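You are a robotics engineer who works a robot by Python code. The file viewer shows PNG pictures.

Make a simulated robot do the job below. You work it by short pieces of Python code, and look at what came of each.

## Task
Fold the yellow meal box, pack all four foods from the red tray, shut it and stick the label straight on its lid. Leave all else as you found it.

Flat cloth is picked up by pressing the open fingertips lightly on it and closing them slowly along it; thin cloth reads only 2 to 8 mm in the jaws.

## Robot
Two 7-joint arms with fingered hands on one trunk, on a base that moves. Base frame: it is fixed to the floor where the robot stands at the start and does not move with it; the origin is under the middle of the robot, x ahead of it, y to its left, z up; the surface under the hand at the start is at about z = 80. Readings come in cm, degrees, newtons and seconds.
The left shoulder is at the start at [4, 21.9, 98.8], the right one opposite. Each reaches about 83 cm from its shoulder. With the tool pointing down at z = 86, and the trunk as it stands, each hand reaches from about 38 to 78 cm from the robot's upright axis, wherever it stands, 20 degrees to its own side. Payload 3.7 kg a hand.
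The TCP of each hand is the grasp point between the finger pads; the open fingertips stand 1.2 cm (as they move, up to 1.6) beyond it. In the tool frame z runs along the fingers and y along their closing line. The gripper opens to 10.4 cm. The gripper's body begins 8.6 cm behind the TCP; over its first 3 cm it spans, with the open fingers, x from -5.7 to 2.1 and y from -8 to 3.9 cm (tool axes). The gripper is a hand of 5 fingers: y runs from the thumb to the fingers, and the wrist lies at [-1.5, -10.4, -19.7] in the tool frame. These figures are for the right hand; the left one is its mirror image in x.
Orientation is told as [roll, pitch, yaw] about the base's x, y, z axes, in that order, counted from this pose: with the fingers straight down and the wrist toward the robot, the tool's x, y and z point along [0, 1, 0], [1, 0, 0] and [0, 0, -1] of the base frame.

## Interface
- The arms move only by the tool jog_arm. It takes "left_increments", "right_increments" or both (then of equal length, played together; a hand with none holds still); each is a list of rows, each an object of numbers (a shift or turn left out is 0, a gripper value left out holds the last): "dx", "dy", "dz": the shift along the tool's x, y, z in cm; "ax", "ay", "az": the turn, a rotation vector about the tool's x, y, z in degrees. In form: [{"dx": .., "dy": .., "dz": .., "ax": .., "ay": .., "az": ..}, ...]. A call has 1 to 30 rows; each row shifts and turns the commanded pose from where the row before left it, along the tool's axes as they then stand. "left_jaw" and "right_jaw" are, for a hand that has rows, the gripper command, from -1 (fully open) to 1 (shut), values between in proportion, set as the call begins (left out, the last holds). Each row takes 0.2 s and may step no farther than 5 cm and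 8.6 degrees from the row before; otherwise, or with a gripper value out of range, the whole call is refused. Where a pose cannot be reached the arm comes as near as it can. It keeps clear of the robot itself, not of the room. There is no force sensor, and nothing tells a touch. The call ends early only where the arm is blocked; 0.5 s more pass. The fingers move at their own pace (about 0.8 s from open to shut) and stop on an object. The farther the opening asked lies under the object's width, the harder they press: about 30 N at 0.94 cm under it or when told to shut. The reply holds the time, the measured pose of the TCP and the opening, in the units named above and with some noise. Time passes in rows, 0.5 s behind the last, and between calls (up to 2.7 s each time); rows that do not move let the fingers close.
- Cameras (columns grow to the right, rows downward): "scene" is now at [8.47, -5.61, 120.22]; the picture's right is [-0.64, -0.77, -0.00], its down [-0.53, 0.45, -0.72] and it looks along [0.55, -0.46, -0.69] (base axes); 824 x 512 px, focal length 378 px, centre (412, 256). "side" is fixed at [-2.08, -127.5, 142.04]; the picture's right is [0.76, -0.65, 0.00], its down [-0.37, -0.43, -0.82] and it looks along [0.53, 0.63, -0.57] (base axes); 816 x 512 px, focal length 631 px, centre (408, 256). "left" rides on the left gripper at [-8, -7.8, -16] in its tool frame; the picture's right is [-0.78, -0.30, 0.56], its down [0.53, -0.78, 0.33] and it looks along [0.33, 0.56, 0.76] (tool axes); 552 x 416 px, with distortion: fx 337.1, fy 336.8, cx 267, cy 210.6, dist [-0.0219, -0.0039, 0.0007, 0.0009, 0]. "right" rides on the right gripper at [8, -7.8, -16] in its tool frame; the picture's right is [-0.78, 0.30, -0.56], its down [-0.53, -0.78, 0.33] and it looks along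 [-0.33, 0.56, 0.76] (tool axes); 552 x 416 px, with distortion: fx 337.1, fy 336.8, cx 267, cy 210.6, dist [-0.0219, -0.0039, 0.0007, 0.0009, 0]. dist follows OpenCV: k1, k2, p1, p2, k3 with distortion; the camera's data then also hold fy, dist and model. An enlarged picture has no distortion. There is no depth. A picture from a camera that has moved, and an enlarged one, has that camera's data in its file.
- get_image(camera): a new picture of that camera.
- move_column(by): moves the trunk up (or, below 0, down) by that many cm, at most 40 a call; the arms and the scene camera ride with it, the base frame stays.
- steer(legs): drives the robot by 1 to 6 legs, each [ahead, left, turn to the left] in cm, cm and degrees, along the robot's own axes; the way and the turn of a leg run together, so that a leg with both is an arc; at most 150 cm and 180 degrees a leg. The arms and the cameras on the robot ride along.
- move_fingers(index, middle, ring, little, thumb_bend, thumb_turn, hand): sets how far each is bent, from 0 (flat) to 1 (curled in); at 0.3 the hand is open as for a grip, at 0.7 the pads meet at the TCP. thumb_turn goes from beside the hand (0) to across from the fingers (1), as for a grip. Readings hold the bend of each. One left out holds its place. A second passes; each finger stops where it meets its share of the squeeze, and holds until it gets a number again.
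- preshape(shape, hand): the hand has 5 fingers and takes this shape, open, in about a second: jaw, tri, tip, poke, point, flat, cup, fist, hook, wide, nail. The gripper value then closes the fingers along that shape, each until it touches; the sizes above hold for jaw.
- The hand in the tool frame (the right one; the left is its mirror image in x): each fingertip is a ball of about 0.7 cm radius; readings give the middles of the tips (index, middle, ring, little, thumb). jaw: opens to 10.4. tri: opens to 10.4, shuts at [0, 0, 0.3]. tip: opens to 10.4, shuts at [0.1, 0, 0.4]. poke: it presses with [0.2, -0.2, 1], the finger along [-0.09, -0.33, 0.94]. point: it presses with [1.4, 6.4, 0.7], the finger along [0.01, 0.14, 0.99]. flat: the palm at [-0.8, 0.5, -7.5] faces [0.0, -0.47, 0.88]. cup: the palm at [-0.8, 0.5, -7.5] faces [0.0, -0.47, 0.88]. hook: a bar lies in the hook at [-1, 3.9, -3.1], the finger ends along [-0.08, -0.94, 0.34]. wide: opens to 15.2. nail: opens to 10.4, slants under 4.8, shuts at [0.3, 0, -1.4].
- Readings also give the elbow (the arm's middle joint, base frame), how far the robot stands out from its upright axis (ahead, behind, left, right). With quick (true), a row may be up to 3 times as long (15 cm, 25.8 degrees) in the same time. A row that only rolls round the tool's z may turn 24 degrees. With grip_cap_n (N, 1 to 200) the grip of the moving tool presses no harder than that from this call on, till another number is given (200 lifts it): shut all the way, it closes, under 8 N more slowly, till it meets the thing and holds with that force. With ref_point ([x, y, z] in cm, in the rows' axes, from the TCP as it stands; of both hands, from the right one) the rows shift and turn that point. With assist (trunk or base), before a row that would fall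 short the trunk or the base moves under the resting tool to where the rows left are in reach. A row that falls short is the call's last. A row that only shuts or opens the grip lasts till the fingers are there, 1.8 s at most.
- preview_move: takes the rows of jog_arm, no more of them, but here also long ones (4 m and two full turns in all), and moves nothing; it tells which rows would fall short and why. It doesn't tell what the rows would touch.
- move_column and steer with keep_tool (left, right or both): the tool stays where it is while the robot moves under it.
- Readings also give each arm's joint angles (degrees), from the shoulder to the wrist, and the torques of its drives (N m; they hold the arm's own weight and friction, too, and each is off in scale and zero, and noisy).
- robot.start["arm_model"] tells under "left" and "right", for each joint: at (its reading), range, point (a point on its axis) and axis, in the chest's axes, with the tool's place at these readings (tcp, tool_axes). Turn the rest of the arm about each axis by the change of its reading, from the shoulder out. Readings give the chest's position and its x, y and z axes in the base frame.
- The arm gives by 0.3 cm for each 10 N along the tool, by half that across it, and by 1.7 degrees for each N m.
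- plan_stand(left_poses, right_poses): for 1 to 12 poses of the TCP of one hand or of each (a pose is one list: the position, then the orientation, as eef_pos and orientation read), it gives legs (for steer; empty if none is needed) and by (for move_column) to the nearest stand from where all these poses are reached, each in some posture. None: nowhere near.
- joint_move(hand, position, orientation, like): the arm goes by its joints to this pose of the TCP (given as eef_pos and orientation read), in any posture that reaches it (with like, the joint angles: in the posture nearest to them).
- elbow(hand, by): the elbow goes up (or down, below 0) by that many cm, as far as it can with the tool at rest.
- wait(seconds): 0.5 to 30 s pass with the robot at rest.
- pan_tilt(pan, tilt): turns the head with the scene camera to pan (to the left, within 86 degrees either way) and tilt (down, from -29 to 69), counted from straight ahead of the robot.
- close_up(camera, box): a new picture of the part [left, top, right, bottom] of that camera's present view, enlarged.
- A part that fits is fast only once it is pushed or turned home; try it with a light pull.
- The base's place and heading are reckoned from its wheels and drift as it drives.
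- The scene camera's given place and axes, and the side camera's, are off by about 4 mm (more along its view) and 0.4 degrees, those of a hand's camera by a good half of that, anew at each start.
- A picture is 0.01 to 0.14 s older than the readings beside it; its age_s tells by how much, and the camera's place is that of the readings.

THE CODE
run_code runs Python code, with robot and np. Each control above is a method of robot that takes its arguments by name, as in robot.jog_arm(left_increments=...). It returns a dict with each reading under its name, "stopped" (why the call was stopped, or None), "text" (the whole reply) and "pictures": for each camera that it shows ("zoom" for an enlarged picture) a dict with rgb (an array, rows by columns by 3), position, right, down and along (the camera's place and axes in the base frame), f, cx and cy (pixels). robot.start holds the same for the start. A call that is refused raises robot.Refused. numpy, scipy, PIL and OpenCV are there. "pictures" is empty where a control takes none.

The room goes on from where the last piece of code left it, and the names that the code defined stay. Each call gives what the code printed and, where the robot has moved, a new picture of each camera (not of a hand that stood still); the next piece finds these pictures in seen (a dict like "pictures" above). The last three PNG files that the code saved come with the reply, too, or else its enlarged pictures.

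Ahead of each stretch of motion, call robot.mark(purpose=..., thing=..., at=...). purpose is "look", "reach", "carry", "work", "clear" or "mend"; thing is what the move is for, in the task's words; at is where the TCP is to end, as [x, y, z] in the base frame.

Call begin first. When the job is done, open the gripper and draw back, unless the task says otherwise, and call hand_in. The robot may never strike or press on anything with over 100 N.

Request:
begin()

```text
The code runs in /workdir/runs/start0.
clock: 0.0
left_eef_pos: [49.58, -3.48, 102.18]
left_orientation: [0.1, 0.2, 0.1]
left_gripper_width: 10.34
left_shape: jaw
left_bend: [0.3, 0.3, 0.3, 0.3, 0.3, 0.97]
left_fingertips: [[-0.6, 5.8, 0.24], [1.07, 5.92, 0.43], [2.72, 5.96, -0.06], [4.29, 5.74, -1.93], [0.02, -5.88, 0.2]]
left_joint angles: [98.8, 2.9, -55.4, 83.6, 54.7, -115.2, 63.8]
left_joint torques: [13.85, 1.03, 5.16, 0.3, -0.59, 0.37, 0.22]
left_elbow: [34.97, 21.68, 104.65]
right_eef_pos: [32.91, -48.89, 102.23]
right_orientation: [0.0, -0.1, 0.0]
right_gripper_width: 10.35
right_shape: jaw
right_bend: [0.3, 0.3, 0.3, 0.3, 0.3, 0.97]
right_fingertips: [[0.53, 5.85, 0.27], [-1.13, 5.93, 0.31], [-2.86, 5.89, 0.0], [-4.34, 5.74, -1.89], [0.05, -5.92, 0.17]]
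right_joint angles: [7.5, 86.1, 46.7, 103.5, 90.6, -107.5, 11.1]
right_joint torques: [6.7, 13.88, 3.73, 0.09, -0.37, 0.83, 0.0]
right_elbow: [5.71, -53.5, 98.52]
trunk travel left (down, up): [-22.5, 24.6]
robot x, y, heading: [-0.14, 0.19, 0.0]
stands out: [57.2, 42.8, 28.6, 59.6]
chest position: [0.06, -0.23, 98.69]
chest axes: [[1.0, 0.0, -0.0007], [0.0, 1.0, 0.0024], [0.0007, -0.0024, 1.0]]
head pan, tilt: [-39.8, 43.9]
at 0 s; pictures: scene, right, left, side
```

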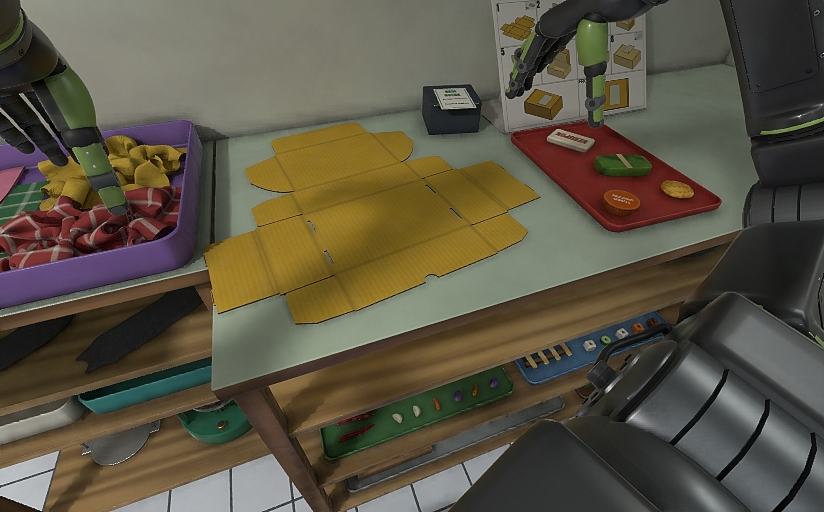

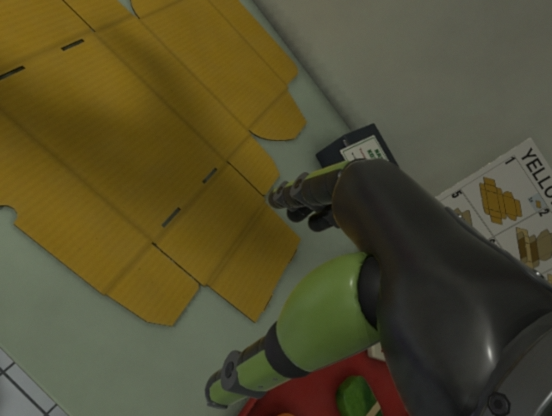

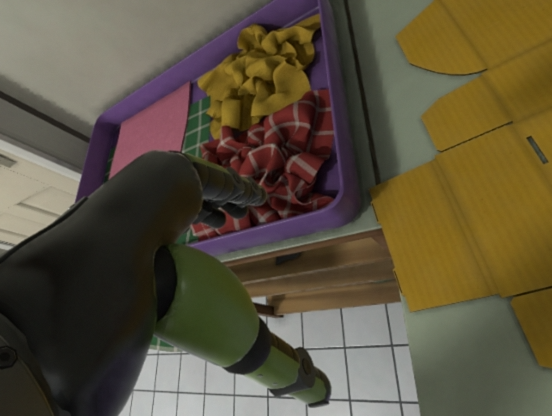

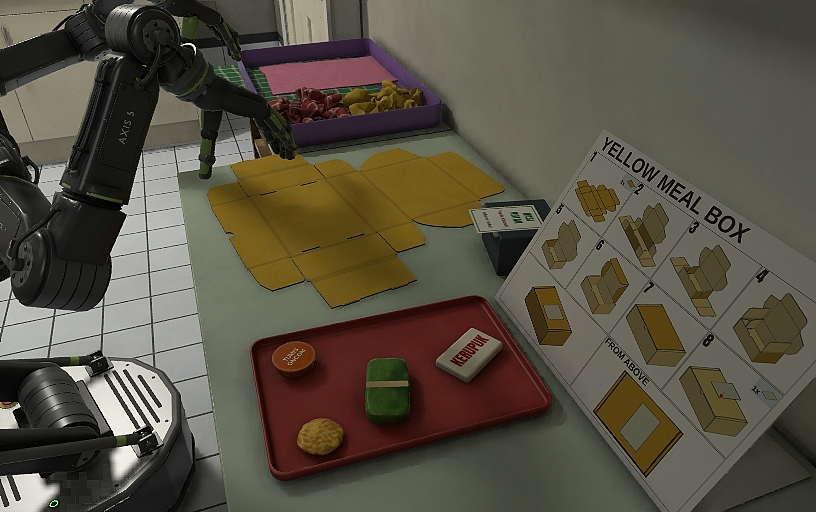

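```python
print(robot.start.keys())
print(robot.start['arm_model'])
from PIL import Image
r=robot.close_up(camera='side',box=[490,120,816,512])
Image.fromarray(r['pictures']['zoom']['rgb']).save('z1.png'); print(r['pictures']['zoom']['rgb'].shape)
print({k:v for k,v in r['pictures']['zoom'].items() if k!='rgb'})
r=robot.close_up(camera='scene',box=[190,100,560,340])
Image.fromarray(r['pictures']['zoom']['rgb']).save('z2.png')
r=robot.close_up(camera='side',box=[190,130,560,330])
Image.fromarray(r['pictures']['zoom']['rgb']).save('z3.png')
for c,p in robot.start['pictures'].items(): print(c,{k:v for k,v in p.items() if k!='rgb'})
```

```text
dict_keys(['stopped', 'text', 'clock', 'left_eef_pos', 'left_orientation', 'left_gripper_width', 'left_shape', 'left_bend', 'left_fingertips', 'left_joint angles', 'left_joint torques', 'left_elbow', 'right_eef_pos', 'right_orientation', 'right_gripper_width', 'right_shape', 'right_bend', 'right_fingertips', 'right_joint angles', 'right_joint torques', 'right_elbow', 'trunk travel left (down, up)', 'robot x, y, heading', 'stands out', 'chest position', 'chest axes', 'head pan, tilt', 'pictures', 'arm_model'])
{'left': {'at': [98.76, 2.89, -55.36, 83.63, 54.73, -115.19, 63.82], 'range': [[-66.0, 170.0], [-23.0, 147.0], [-147.0, 147.0], [2.0, 144.0], [-164.0, 164.0], [-115.0, 115.0], [-172.0, 172.0]], 'point': [[3.93, 15.3, 0.02], [3.93, 22.15, 0.01], [13.32, 22.64, 1.46], [35.14, 22.12, 5.99], [37.71, 14.82, 11.64], [38.98, -1.3, 23.25], [42.29, -1.31, 18.86]], 'axis': [[0.0, -1.0, 0.0024], [-0.153, 0.0024, 0.9882], [-0.987, -0.0508, -0.1527], [0.1542, -0.5696, -0.8073], [-0.0638, 0.8096, -0.5834], [-0.716, -0.4444, -0.5384], [-0.6019, 0.0023, 0.7985]], 'slides': [False, False, False, False, False, False, False], 'tcp': [49.43, -2.86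, 3.54], 'tool_axes': [[-0.0014, 1.0, -0.0039], [1.0, 0.0014, 0.0001], [0.0001, -0.0039, -1.0]]}, 'right': {'at': [7.55, 86.06, 46.71, 103.52, 90.58, -107.53, 11.06], 'range': [[-66.0, 170.0], [-23.0, 147.0], [-147.0, 147.0], [2.0, 144.0], [-164.0, 164.0], [-115.0, 115.0], [-172.0, 172.0]], 'point': [[3.93, -14.82, 0.1], [3.93, -21.68, 0.11], [4.02, -31.17, -0.51], [5.38, -53.42, -0.35], [10.97, -53.64, 7.43], [22.23, -49.92, 23.43], [25.54, -49.94, 19.04]], 'axis': [[0.0, -1.0, 0.0024], [-0.9912, -0.0003, -0.1321], [0.0091, -0.9978, -0.0657], [-0.8119, -0.0457, 0.582], [0.5654, 0.1865, 0.8034], [0.1535, -0.9809, 0.1197], [0.6024, -0.0031, -0.7982]], 'slides': [False, False, False, False, False, False, False], 'tcp': [32.69, -48.5, 3.71], 'tool_axes': [[-0.0003, 1.0, -0.0041], [1.0, 0.0003, 0.0008], [0.0008, -0.0041, -1.0]]}}
(512, 816, 3)
{'position': array([  -2.08, -127.5 ,  142.04]), 'right': array([ 0.7606, -0.6493,  0.    ]), 'down': array([-0.3681, -0.4312, -0.8237]), 'along': array([ 0.5348,  0.6265, -0.567 ]), 'f': 823.9, 'cx': 283.1, 'cy': 177.6, 'age_s': 0.107}
scene {'position': array([  8.47,  -5.61, 120.22]), 'right': array([-0.6403, -0.7682, -0.0014]), 'down': array([-0.5328,  0.4453, -0.7196]), 'along': array([ 0.5534, -0.46  , -0.6944]), 'f': 377.5, 'cx': 412.0, 'cy': 256.0, 'age_s': 0.09}
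right {'position': array([ 24.96, -40.89, 118.06]), 'right': array([ 0.2962, -0.7766,  0.5561]), 'down': array([-0.7767, -0.5346, -0.333 ]), 'along': array([ 0.5559, -0.3332, -0.7615]), 'f': 337.1, 'cx': 267.0, 'cy': 210.6, 'fy': 336.8, 'dist': array([-0.0219, -0.0039,  0.0007,  0.0009,  0.    ]), 'model': 'radial', 'age_s': 0.093}
left {'position': array([ 41.81, -11.38, 118.22]), 'right': array([-0.2956, -0.7765, -0.5565]), 'down': array([-0.7783,  0.5335, -0.3309]), 'along': array([ 0.5539,  0.3353, -0.7621]), 'f': 337.1, 'cx': 267.0, 'cy': 210.6, 'fy': 336.8, 'dist': array([-0.0219, -0.0039,  0.0007,  0.0009,  0.    ]), 'model': 'radial', 'age_s': 0.107}
side {'position': array([  -2.08, -127.5 ,  142.04]), 'right': array([ 0.7606, -0.6493,  0.    ]), 'down': array([-0.3681, -0.4312, -0.8237]), 'along': array([ 0.5348,  0.6265, -0.567 ]), 'f': 630.8, 'cx': 408.0, 'cy': 256.0, 'age_s': 0.107}
at 0 s; pictures: z1.png, z2.png, z3.png
```

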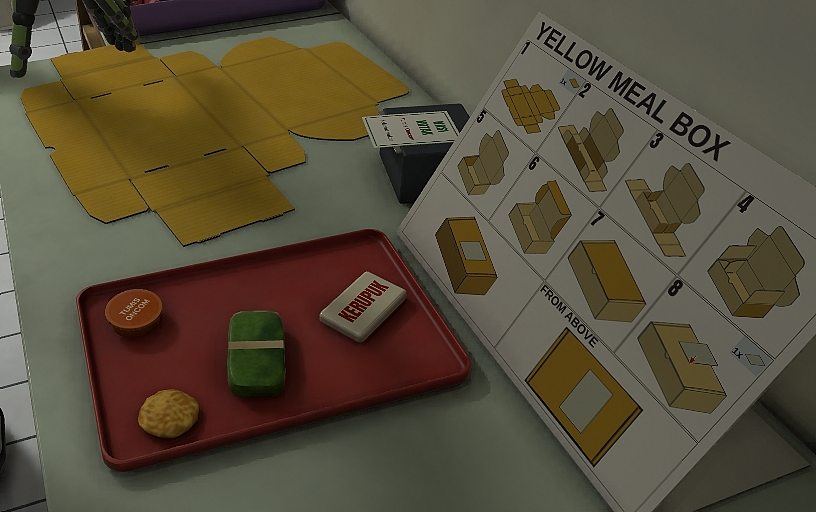

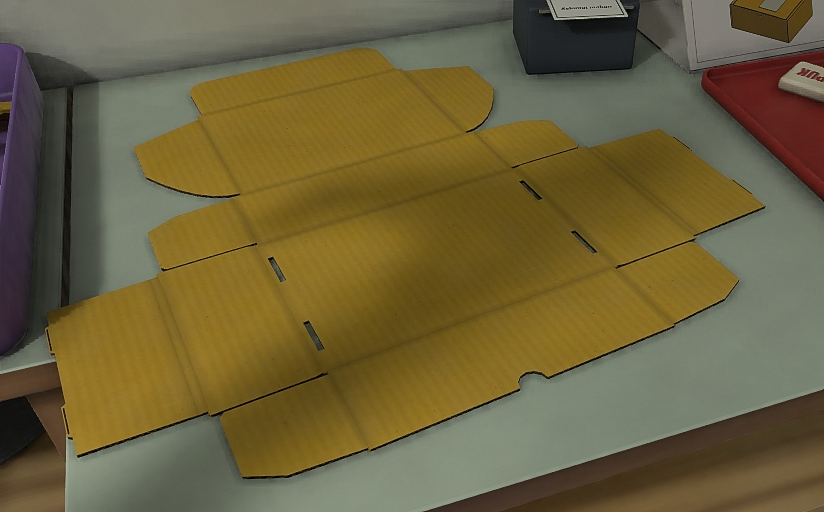

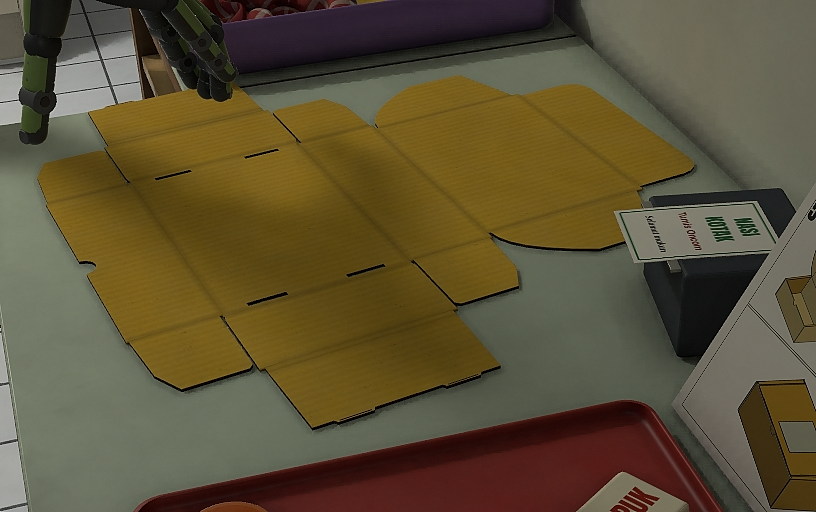

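```python
import cv2
def zoom(cam,box,name=None):
    r=robot.close_up(camera=cam,box=box)
    p=r['pictures']['zoom']
    if name: Image.fromarray(p['rgb']).save(name)
    return p
def bright(im,g=0.7): return (255*(im/255.)**g).astype(np.uint8)
p=zoom('side',[550,160,740,310]); Image.fromarray(bright(p['rgb'])).save('z1.png')
p=zoom('side',[660,220,816,380]); Image.fromarray(bright(p['rgb'])).save('z2.png')
p=zoom('side',[510,270,800,490]); Image.fromarray(bright(p['rgb'])).save('z3.png')
```

```text
at 0 s; pictures: z1.png, z2.png, z3.png
```

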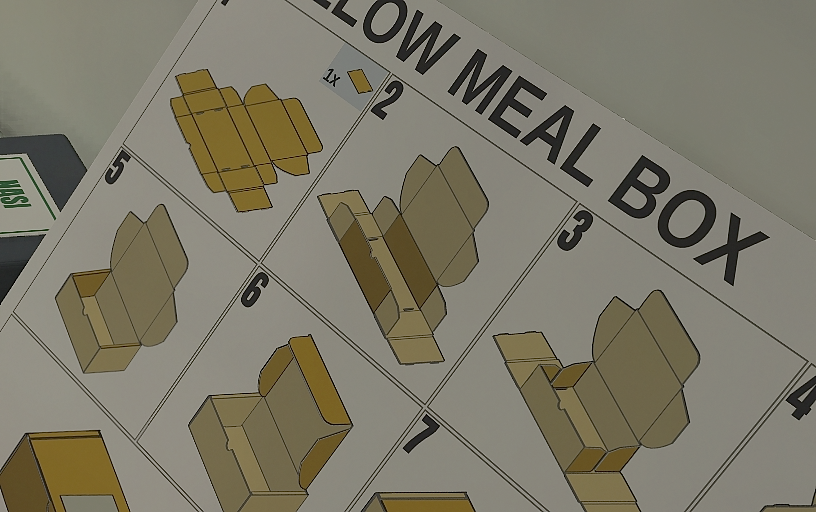

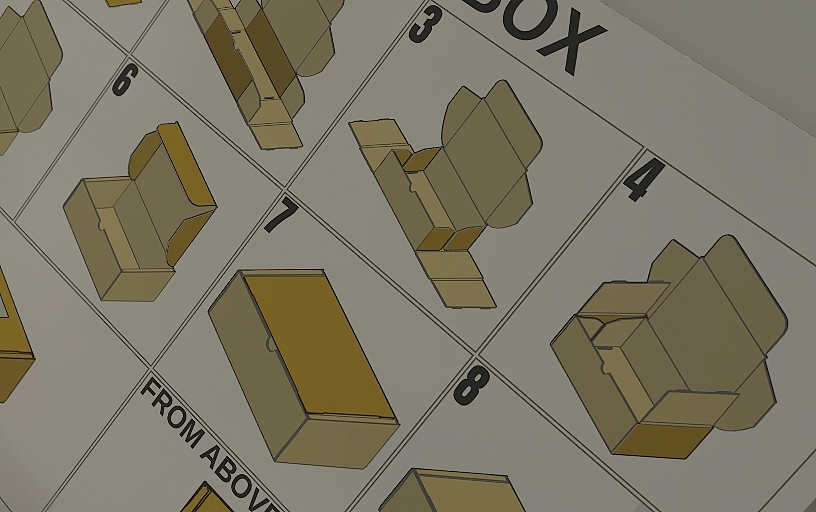

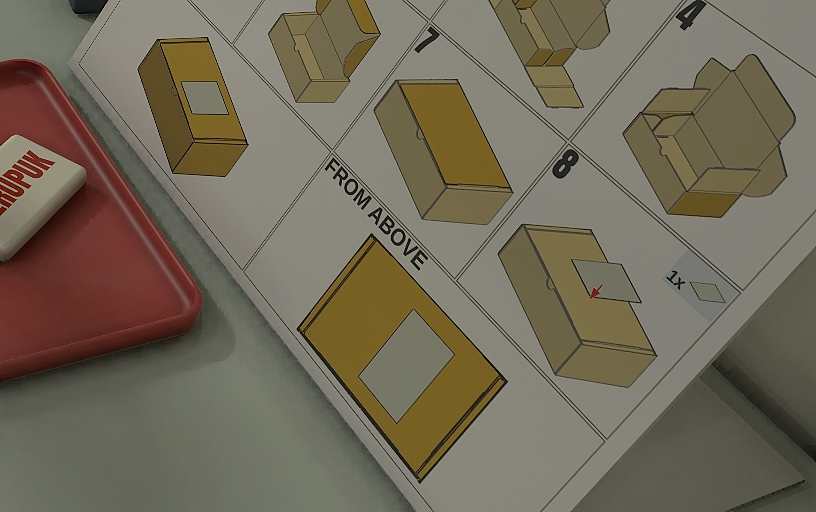

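```python
def proj(p,P):
    P=np.asarray(P,float); d=P-p['position']
    x=d@p['right']; y=d@p['down']; z=d@p['along']
    x=x/z;y=y/z
    if 'dist' in p:
        k1,k2,p1,p2,k3=p['dist']; r2=x*x+y*y; f=1+k1*r2+k2*r2*r2
        x,y=x*f+2*p1*x*y+p2*(r2+2*x*x), y*f+p1*(r2+2*y*y)+2*p2*x*y
    return np.stack([p['cx']+p['f']*x,p['cy']+p.get('fy',p['f'])*y],-1)
def ray(p,uv):
    x=(uv[0]-p['cx'])/p['f']; y=(uv[1]-p['cy'])/p.get('fy',p['f'])
    if 'dist' in p:
        K=np.array([[p['f'],0,p['cx']],[0,p['fy'],p['cy']],[0,0,1]])
        x,y=cv2.undistortPoints(np.array([[uv]],float),K,np.array(p['dist']))[0,0]
    d=p['along']+x*p['right']+y*p['down']
    return np.array(p['position'],float),d/np.linalg.norm(d)
def onz(p,uv,z):
    o,d=ray(p,uv); return o+d*(z-o[2])/d[2]
def tri(*obs):
    A=np.zeros((3,3));b=np.zeros(3);R=[]
    for p,uv in obs:
        o,d=ray(p,uv);M=np.eye(3)-np.outer(d,d);A+=M;b+=M@o;R.append((o,M))
    X=np.linalg.solve(A,b)
    return X,[round(float(np.linalg.norm(M@(X-o))),2) for o,M in R]
def ortho(p,z,x0,x1,y0,y1,s=12):
    # image: up=+x, left=+y
    xs=np.arange(x1,x0,-1/s); ys=np.arange(y1,y0,-1/s)
    Y,X=np.meshgrid(ys,xs); P=np.stack([X,Y,np.full_like(X,z)],-1)
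    uv=proj(p,P).astype(np.float32)
    im=cv2.remap(p['rgb'],uv[...,0],uv[...,1],cv2.INTER_CUBIC)
    im=bright(im).copy()
    for x in range(int(np.ceil(x0/5))*5,int(x1)+1,5):
        r=int((x1-x)*s); cv2.line(im,(0,r),(12,r),(255,0,0),1); cv2.putText(im,str(x),(14,r+4),0,0.4,(255,0,0),1)
    for y in range(int(np.ceil(y0/5))*5,int(y1)+1,5):
        c=int((y1-y)*s); cv2.line(im,(c,0),(c,12),(255,0,0),1); cv2.putText(im,str(y),(c-10,24),0,0.4,(255,0,0),1)
    return im
S0=robot.start['pictures']
pS=zoom('scene',[190,100,560,340]); pD=zoom('side',[190,130,560,330])
pairs={'slotL1':((276,268),(262,153)),'slotL2':((314,335),(172,175)),'slotR1':((530,189),(365,270)),'slotR2':((583,242),(267,298)),'tipR1':((765,207),(314,429)),'tipR2':((661,129),(500,367)),'notch':((532,373),(95,265))}
for k,(a,b) in pairs.items(): print(k,tri((pS,a),(pD,b)))
Image.fromarray(ortho(S0['scene'],80,15,85,-100,5,10)).save('z1.png')
Image.fromarray(ortho(S0['side'],80,15,85,-100,5,10)).save('z2.png')
```

```text
slotL1 (array([ 58.33957789, -24.41552386,  79.26745323]), [0.31, 0.31])
slotL2 (array([ 49.56992105, -22.71307914,  79.33589616]), [0.3, 0.3])
slotR1 (array([ 53.45465422, -47.43252409,  79.36758472]), [0.28, 0.28])
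slotR2 (array([ 44.91250084, -45.65425991,  79.34855426]), [0.34, 0.34])
tipR1 (array([ 38.37297691, -61.58670672,  79.18574053]), [0.33, 0.33])
tipR2 (array([ 53.19079769, -64.71239661,  79.22180741]), [0.33, 0.33])
notch (array([ 36.55403912, -32.37231709,  79.45874342]), [0.42, 0.42])
at 0 s; pictures: z1.png, z2.png
```

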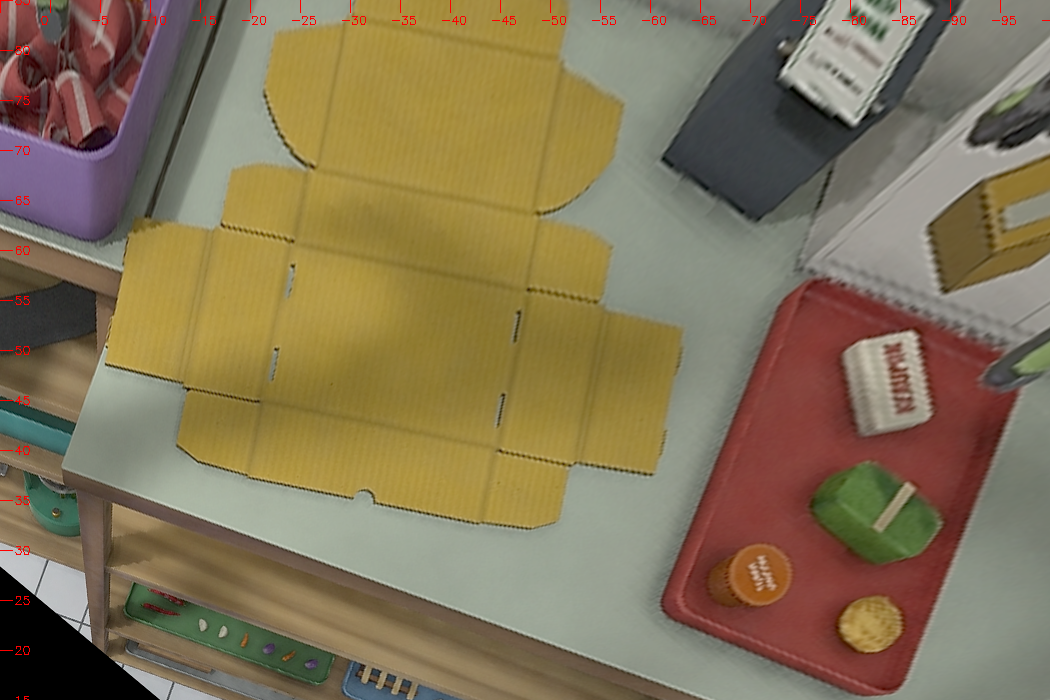

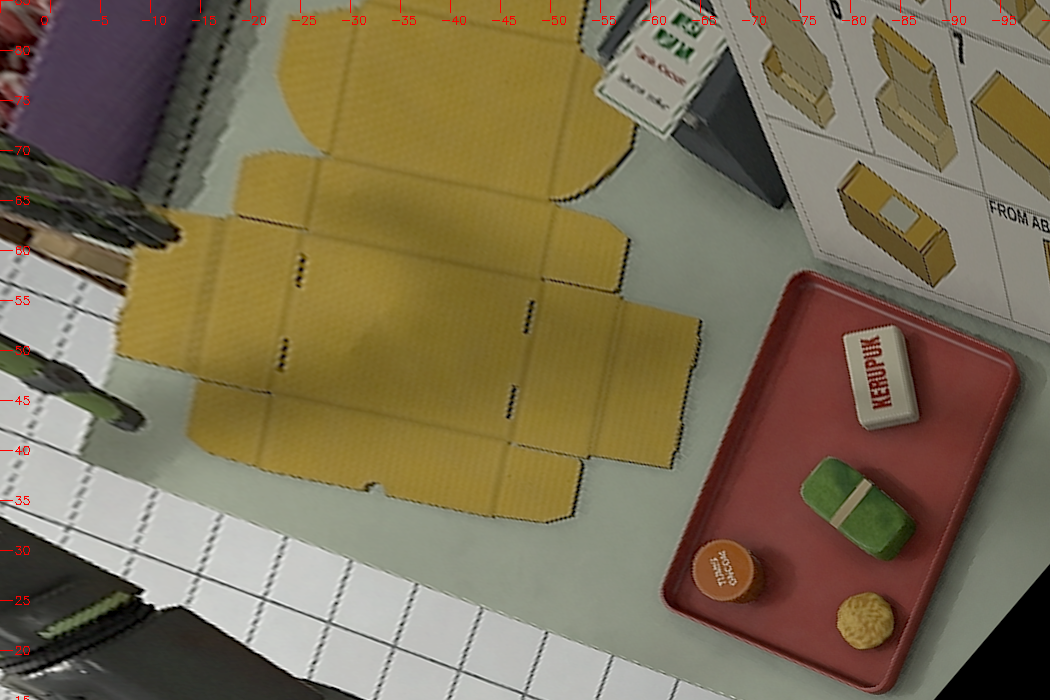

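```python
p=zoom('side',[240,245,380,320]); Image.fromarray(bright(p['rgb'])).save('z1.png'); pa=p
p=zoom('scene',[270,250,410,335]); Image.fromarray(bright(p['rgb'])).save('z2.png'); pb=p
p=zoom('side',[380,180,560,280]); Image.fromarray(bright(p['rgb'])).save('z3.png'); pc=p
```

```text
at 0 s; pictures: z1.png, z2.png, z3.png
```

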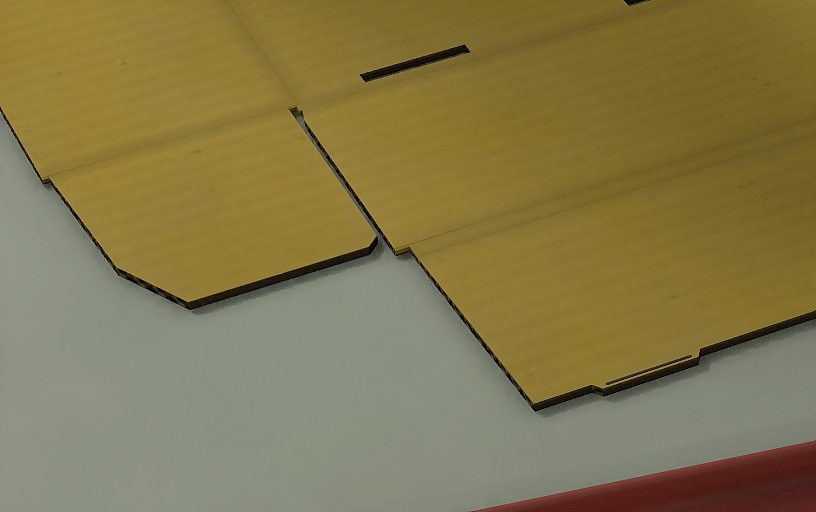

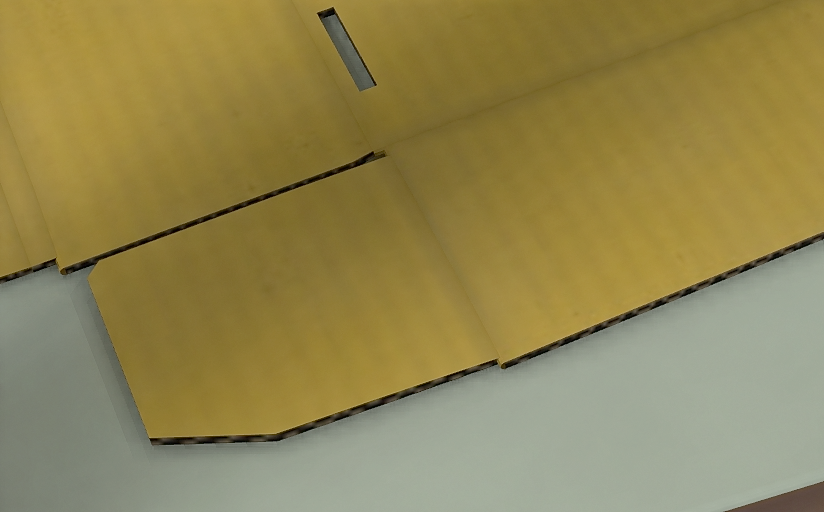

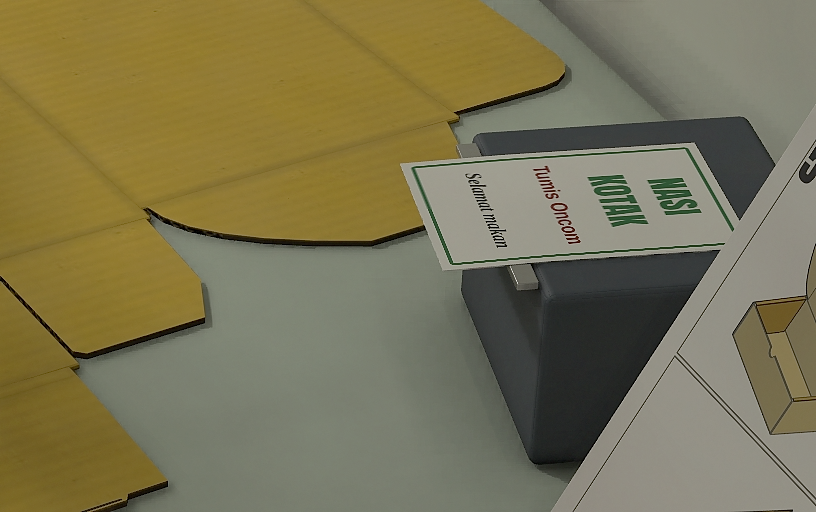

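```python
p=zoom('side',[130,50,340,190]); Image.fromarray(bright(p['rgb'],0.55)).save('z1.png')
p=zoom('scene',[480,0,690,135]); Image.fromarray(bright(p['rgb'],0.55)).save('z2.png')
p=zoom('scene',[0,40,280,225]); Image.fromarray(bright(p['rgb'],0.55)).save('z3.png')
for uv in [(183,420),(160,365),(195,470),(110,355)]:
    print(uv,[onz(S0['side'],uv,z).round(1) for z in (15,25,35)])
```

```text
(183, 420) [array([25.2, -6.2, 15. ]), array([ 23.1, -15.7,  25. ]), array([ 20.9, -25.3,  35. ])]
(160, 365) [array([28.8, 17.1, 15. ]), array([26.3,  5.7, 25. ]), array([23.9, -5.7, 35. ])]
(195, 470) [array([ 20.9, -22.5,  15. ]), array([ 19.1, -30.8,  25. ]), array([ 17.3, -39. ,  35. ])]
(110, 355) [array([19.4, 30.4, 15. ]), array([17.7, 18. , 25. ]), array([16. ,  5.6, 35. ])]
at 0 s; pictures: z1.png, z2.png, z3.png
```

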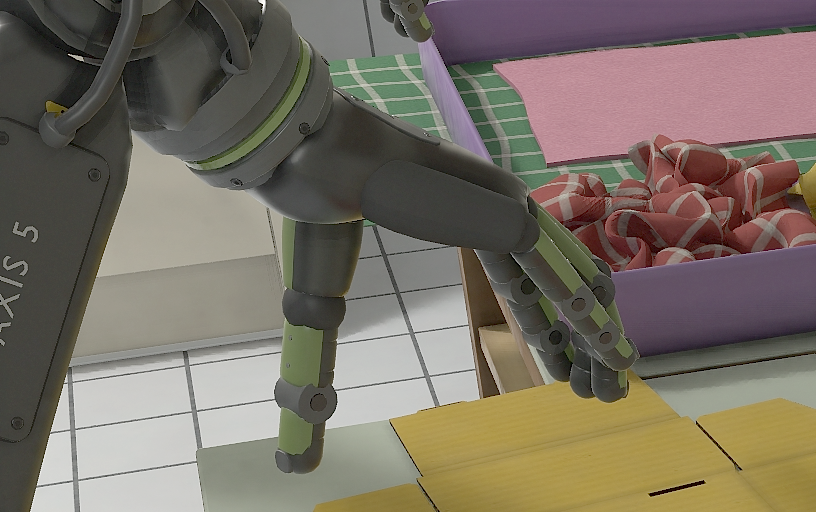

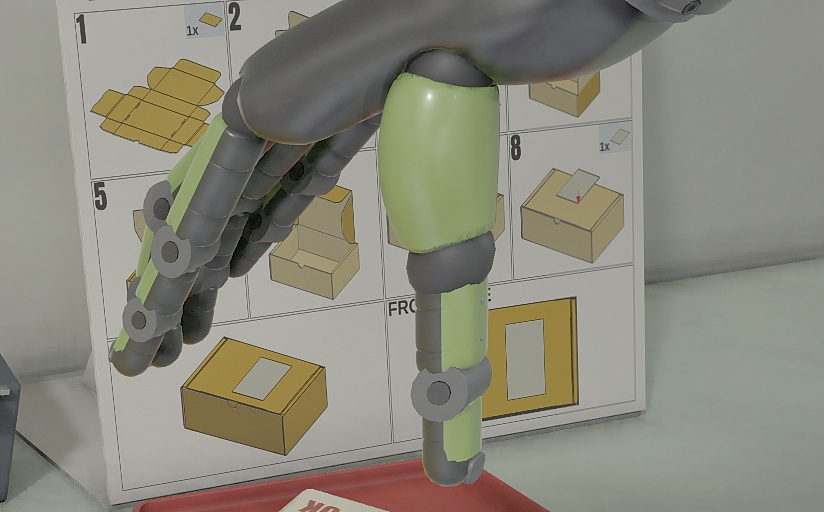

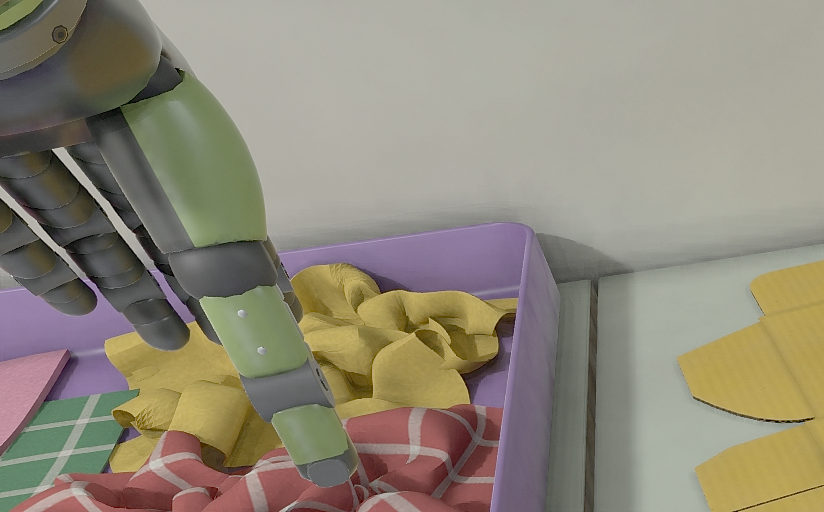

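```python
p=zoom('scene',[560,85,640,135]); Image.fromarray(bright(p['rgb'],0.55)).save('z1.png')
p=zoom('scene',[485,55,565,105]); Image.fromarray(bright(p['rgb'],0.55)).save('z2.png')
p=zoom('right',[185,340,285,415]); Image.fromarray(bright(p['rgb'],0.55)).save('z3.png')
```

```text
at 0 s; pictures: z1.png, z2.png, z3.png
```

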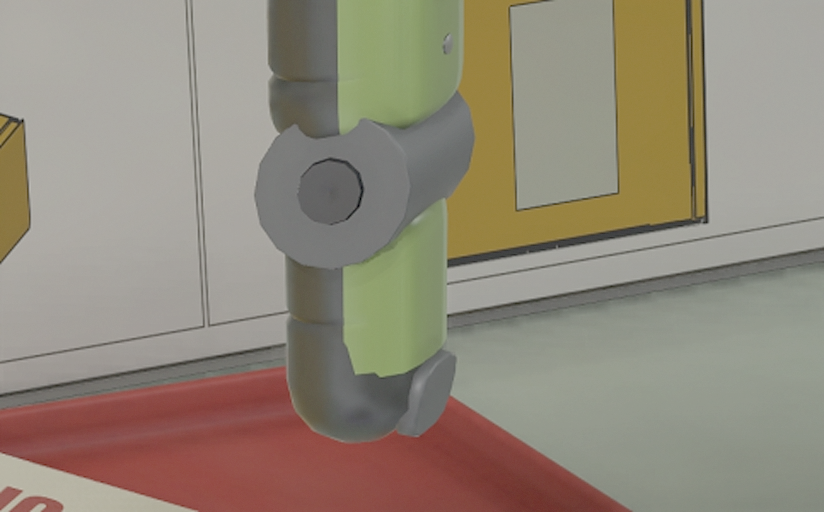

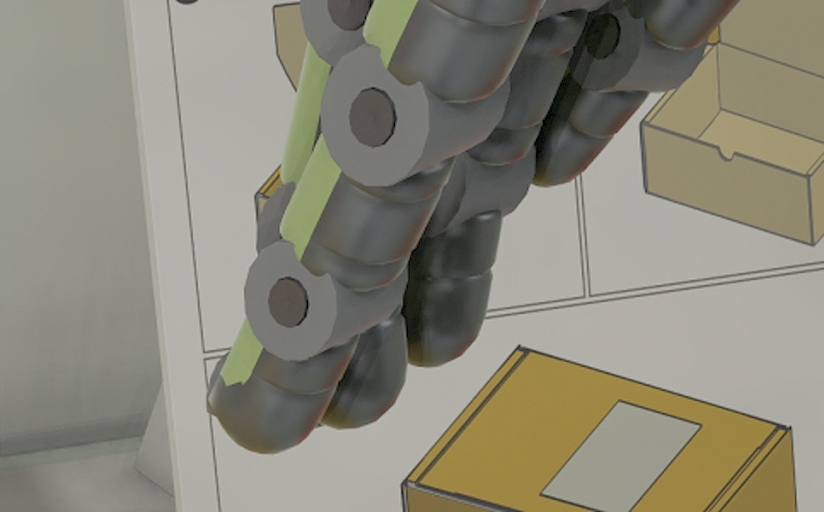

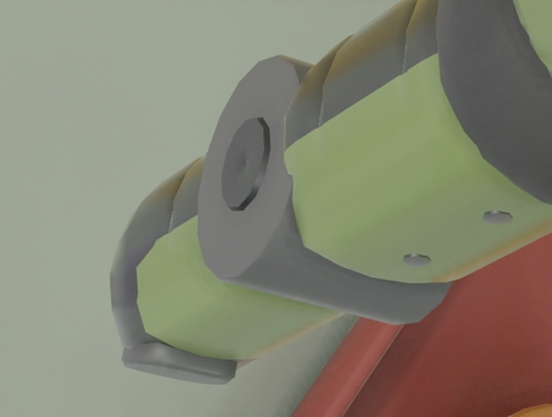

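```python
# hi-res tiles of both fixed views
tS=[zoom('scene',b) for b in ([195,195,385,335],[350,140,550,300],[235,110,435,235])]
tD=[zoom('side',b) for b in ([195,140,385,260],[220,205,440,320],[340,140,520,250])]
def rect(tiles,z,cx,cy,ang,X0,X1,Y0,Y1,s):
    c,sn=np.cos(np.radians(ang)),np.sin(np.radians(ang))
    Y,X=np.meshgrid(np.arange(Y1,Y0,-1/s),np.arange(X1,X0,-1/s))
    P=np.stack([cx+c*X-sn*Y,cy+sn*X+c*Y,np.full_like(X,z)],-1)
    out=np.zeros(X.shape+(3,),np.uint8); done=np.zeros(X.shape,bool)
    for p in tiles:
        uv=proj(p,P).astype(np.float32); H,W=p['rgb'].shape[:2]
        m=(uv[...,0]>1)&(uv[...,0]<W-2)&(uv[...,1]>1)&(uv[...,1]<H-2)&~done
        im=cv2.remap(p['rgb'],uv[...,0],uv[...,1],cv2.INTER_CUBIC); out[m]=im[m]; done|=m
    out=bright(out).copy()
    for x in range(int(np.ceil(X0/5))*5,int(X1)+1,5):
        r=int(round((X1-x)*s)); cv2.line(out,(0,r),(12,r),(255,0,0),1); cv2.putText(out,str(x),(14,r+4),0,0.4,(255,0,0),1)
    for y in range(int(np.ceil(Y0/5))*5,int(Y1)+1,5):
        cc=int(round((Y1-y)*s)); cv2.line(out,(cc,0),(cc,12),(255,0,0),1); cv2.putText(out,str(y),(cc-10,24),0,0.4,(255,0,0),1)
    return out
a=rect(tS,79.33,51.57,-35.05,-11.6,-20,42,-32,32,18); b=rect(tD,79.33,51.57,-35.05,-11.6,-20,42,-32,32,18)
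Image.fromarray(a).save('z1.png');Image.fromarray(b).save('z2.png')
```

```text
at 0 s; pictures: z1.png, z2.png
```

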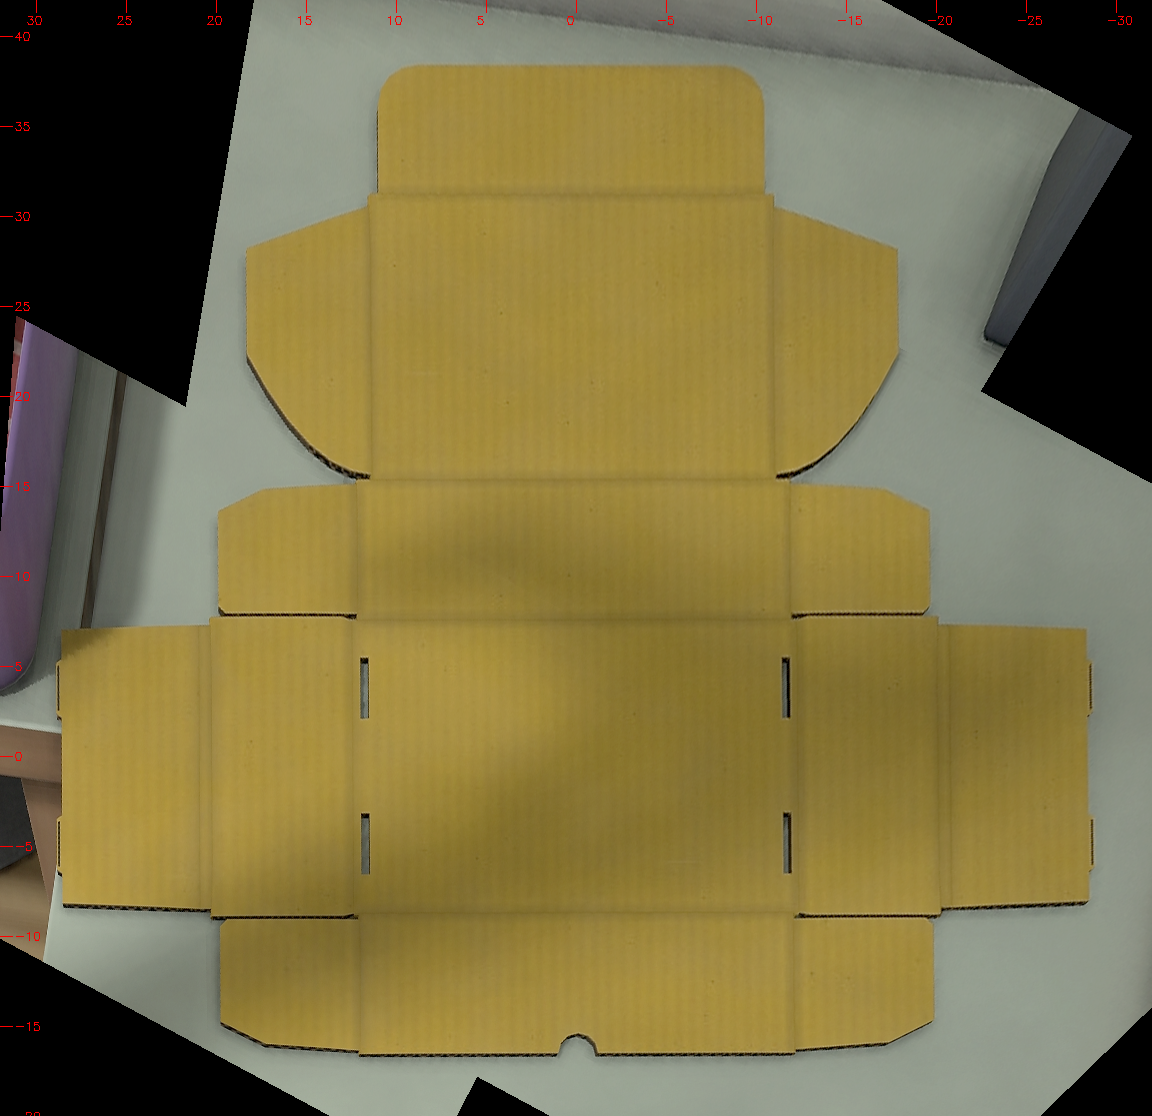

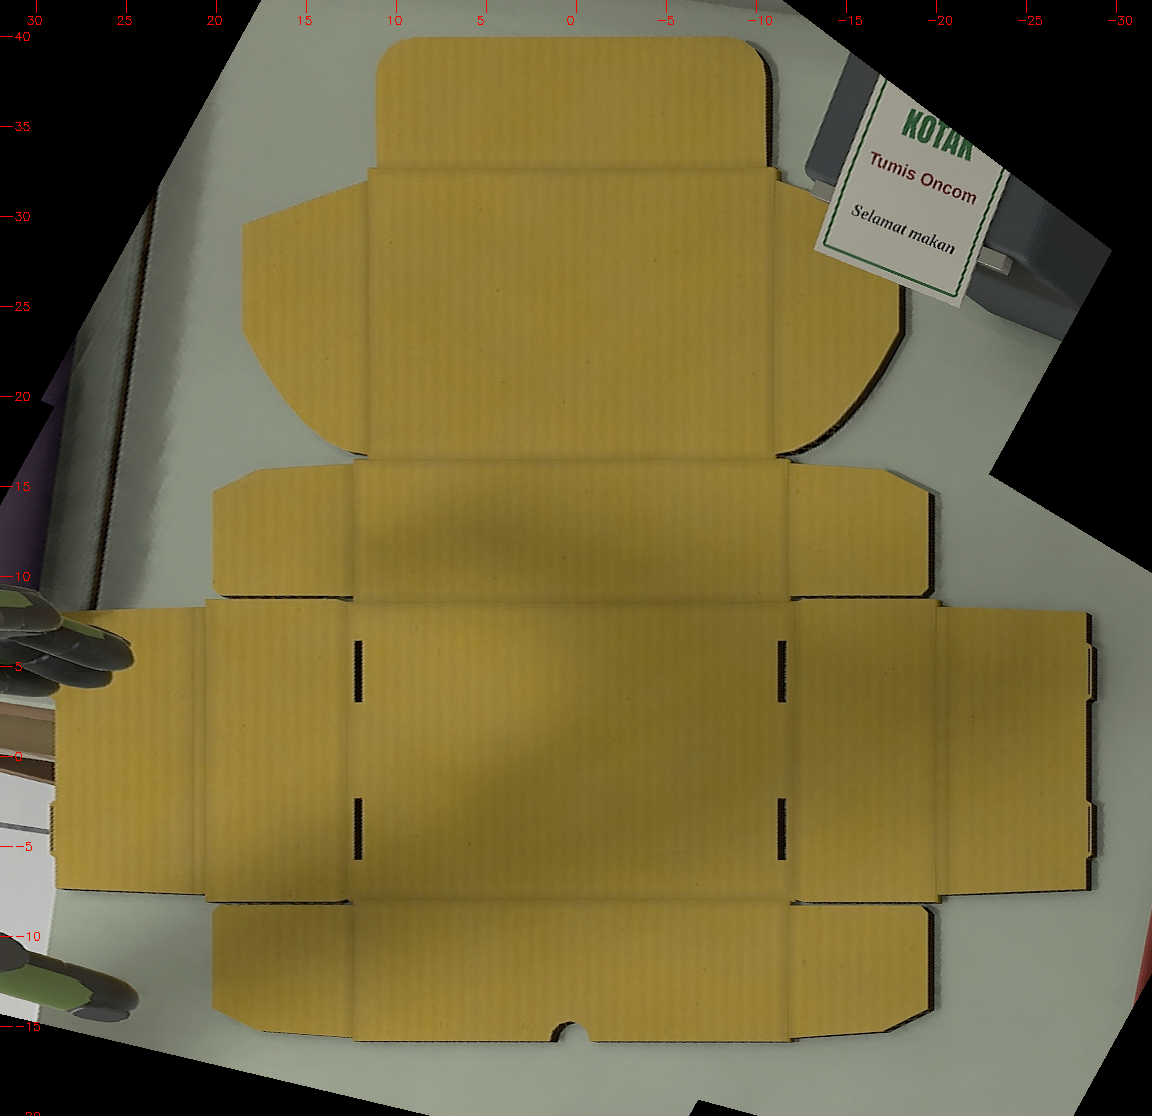

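```python
from scipy.spatial.transform import Rotation as Rot, Slerp
from scipy.optimize import least_squares
R0=np.array([[0,1,0],[1,0,0],[0,0,-1.]]).T
def ori2R(o): return Rot.from_euler('xyz',o,degrees=True).as_matrix()@R0
def R2ori(R): return Rot.from_matrix(R@R0.T).as_euler('xyz',degrees=True)
AM=robot.start['arm_model']
def fk(h,q,full=False):
    m=AM[h]; R=np.eye(3); t=np.zeros(3); pts=[];axs=[]
    for i in range(7):
        a=np.array(m['axis'][i]);a/=np.linalg.norm(a); p=np.array(m['point'][i])
        pts.append(R@p+t); axs.append(R@a)
        Ri=Rot.from_rotvec(a*np.radians(q[i]-m['at'][i])).as_matrix()
        t=R@(p-Ri@p)+t; R=R@Ri
    P=R@np.array(m['tcp'])+t; RR=R@np.array(m['tool_axes']).T
    return (P,RR,np.array(pts),np.array(axs)) if full else (P,RR)
st=robot.start
for h in ('left','right'):
    P,R,pts,_=fk(h,st[h+'_joint angles'],True); C=np.array(st['chest axes']).T
    print(C@P+st['chest position'],R2ori(C@R), np.linalg.norm(pts[3]-pts[1]),np.linalg.norm(pts[5]-pts[3]))
# table edge
for uv in [(212,390),(400,335),(740,233)]: print(onz(S0['scene'],uv,79.05).round(1))
for uv in [(179,173),(200,320),(227,505)]: print(onz(S0['side'],uv,79.05).round(1))
p=zoom('side',[0,300,330,512]); Image.fromarray(bright(p['rgb'],0.6)).save('z1.png'); pbase=p
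```

```text
[ 49.51401849  -3.07371153 102.20297245] [-0.03150593 -0.00661274  0.12737705] 31.777750007556477 29.34535074313312
[ 32.7643943  -48.73394392 102.25588235] [-0.08091444  0.02938845 -0.01136709] 31.7764330910653 29.35406104431018
[39.  -1.1 79. ]
[ 31.  -22.3  79. ]
[ 10.3 -78.5  79. ]
[40.1 -1.3 79.1]
[ 21.8 -50.3  79. ]
[ 10.  -82.1  79. ]
at 0 s; pictures: z1.png
```

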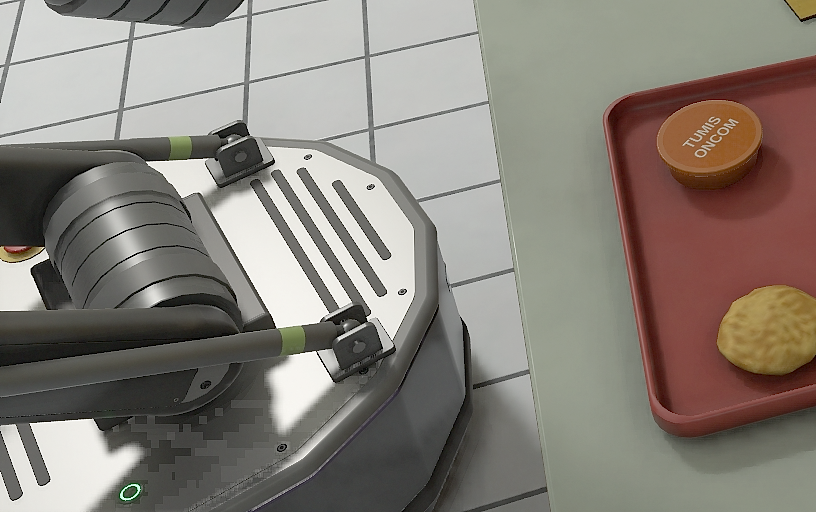

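```python
for z in (20,24,28,32):
    print(z,[onz(pbase,uv,z).round(1)[:2] for uv in [(308,157),(371,187),(402,292),(364,370),(436,225),(438,305),(385,160),(400,385),(320,470)]])
print([onz(pbase,uv,5).round(1) for uv in [(468,325),(470,400),(430,490)]])
# shelves in scene
for z in (0,15,30,45,55): print(z,[onz(S0['scene'],uv,z).round(1)[:2] for uv in [(330,500),(560,425),(320,470),(600,372)]])
# hand joints of right hand from scene zoom
def to_tool(st,h,P): return ori2R(st[h+'_orientation']).T@(np.asarray(P)-np.array(st[h+'_eef_pos']))
p=zoom('scene',[480,0,690,135])
Pr=np.array(st['right_eef_pos'])
for nm,uv,tx in [('iDIP',(140,320),1.5),('iPIP',(170,251),1.7),('iMCP',(245,100),1.2),('itip',(129,358),0.55),('tIP',(441,392),0.95),('tMCP',(450,265),0.0),('tCMC',(450,75),0.0),('ttip',(449,460),0.05)]:
    o,d=ray(p,uv); t=(Pr[1]+tx-o[1])/d[1]; print(nm,to_tool(st,'right',o+t*d).round(2))
```

```text
20 [array([20.8, 17.1]), array([24.4,  8. ]), array([20.9, -8.6]), array([ 14.1, -15.5]), array([27.4, -2.1]), array([ 23. , -12.6]), array([27.2, 11. ]), array([ 16.1, -19.5]), array([  6.7, -23.7])]
24 [array([20.1, 12.4]), array([23.5,  3.5]), array([ 20.1, -12.5]), array([ 13.6, -19.2]), array([26.5, -6.2]), array([ 22.2, -16.3]), array([26.3,  6.5]), array([ 15.5, -23. ]), array([  6.4, -27.1])]
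28 [array([19.3,  7.7]), array([22.6, -0.9]), array([ 19.4, -16.4]), array([ 13.1, -22.9]), array([ 25.5, -10.3]), array([ 21.3, -20.1]), array([25.3,  1.9]), array([ 14.9, -26.6]), array([  6.1, -30.5])]
32 [array([18.6,  2.9]), array([21.8, -5.4]), array([ 18.6, -20.3]), array([ 12.5, -26.5]), array([ 24.5, -14.4]), array([ 20.5, -23.9]), array([24.3, -2.6]), array([ 14.3, -30.1]), array([  5.9, -33.9])]
[array([27.4, -3.3,  5. ]), array([ 23.2, -12.9,   5. ]), array([ 15.4, -20.5,   5. ])]
0 [array([44.6, -6.2]), array([ 16., -72.]), array([52.9, -7.8]), array([ 17.8, -98.2])]
15 [array([40.1, -6.1]), array([ 15.1, -63.7]), array([47.4, -7.6]), array([ 16.6, -86.7])]
30 [array([35.6, -6. ]), array([ 14.1, -55.4]), array([41.8, -7.3]), array([ 15.4, -75.1])]
45 [array([31.1, -6. ]), array([ 13.2, -47.2]), array([36.3, -7. ]), array([ 14.3, -63.6])]
55 [array([28.1, -5.9]), array([ 12.6, -41.6]), array([32.6, -6.8]), array([ 13.5, -55.8])]
iDIP [ 1.5   5.57 -0.3 ]
iPIP [ 1.7   4.75 -2.7 ]
iMCP [ 1.2   3.48 -7.09]
itip [0.55 6.42 1.44]
tIP [ 0.95 -5.01 -1.02]
tMCP [ 0.   -3.63 -4.  ]
tCMC [ 0.   -1.97 -8.46]
ttip [ 0.05 -5.53  1.12]
at 0 s; pictures: 026_zoom.png
```

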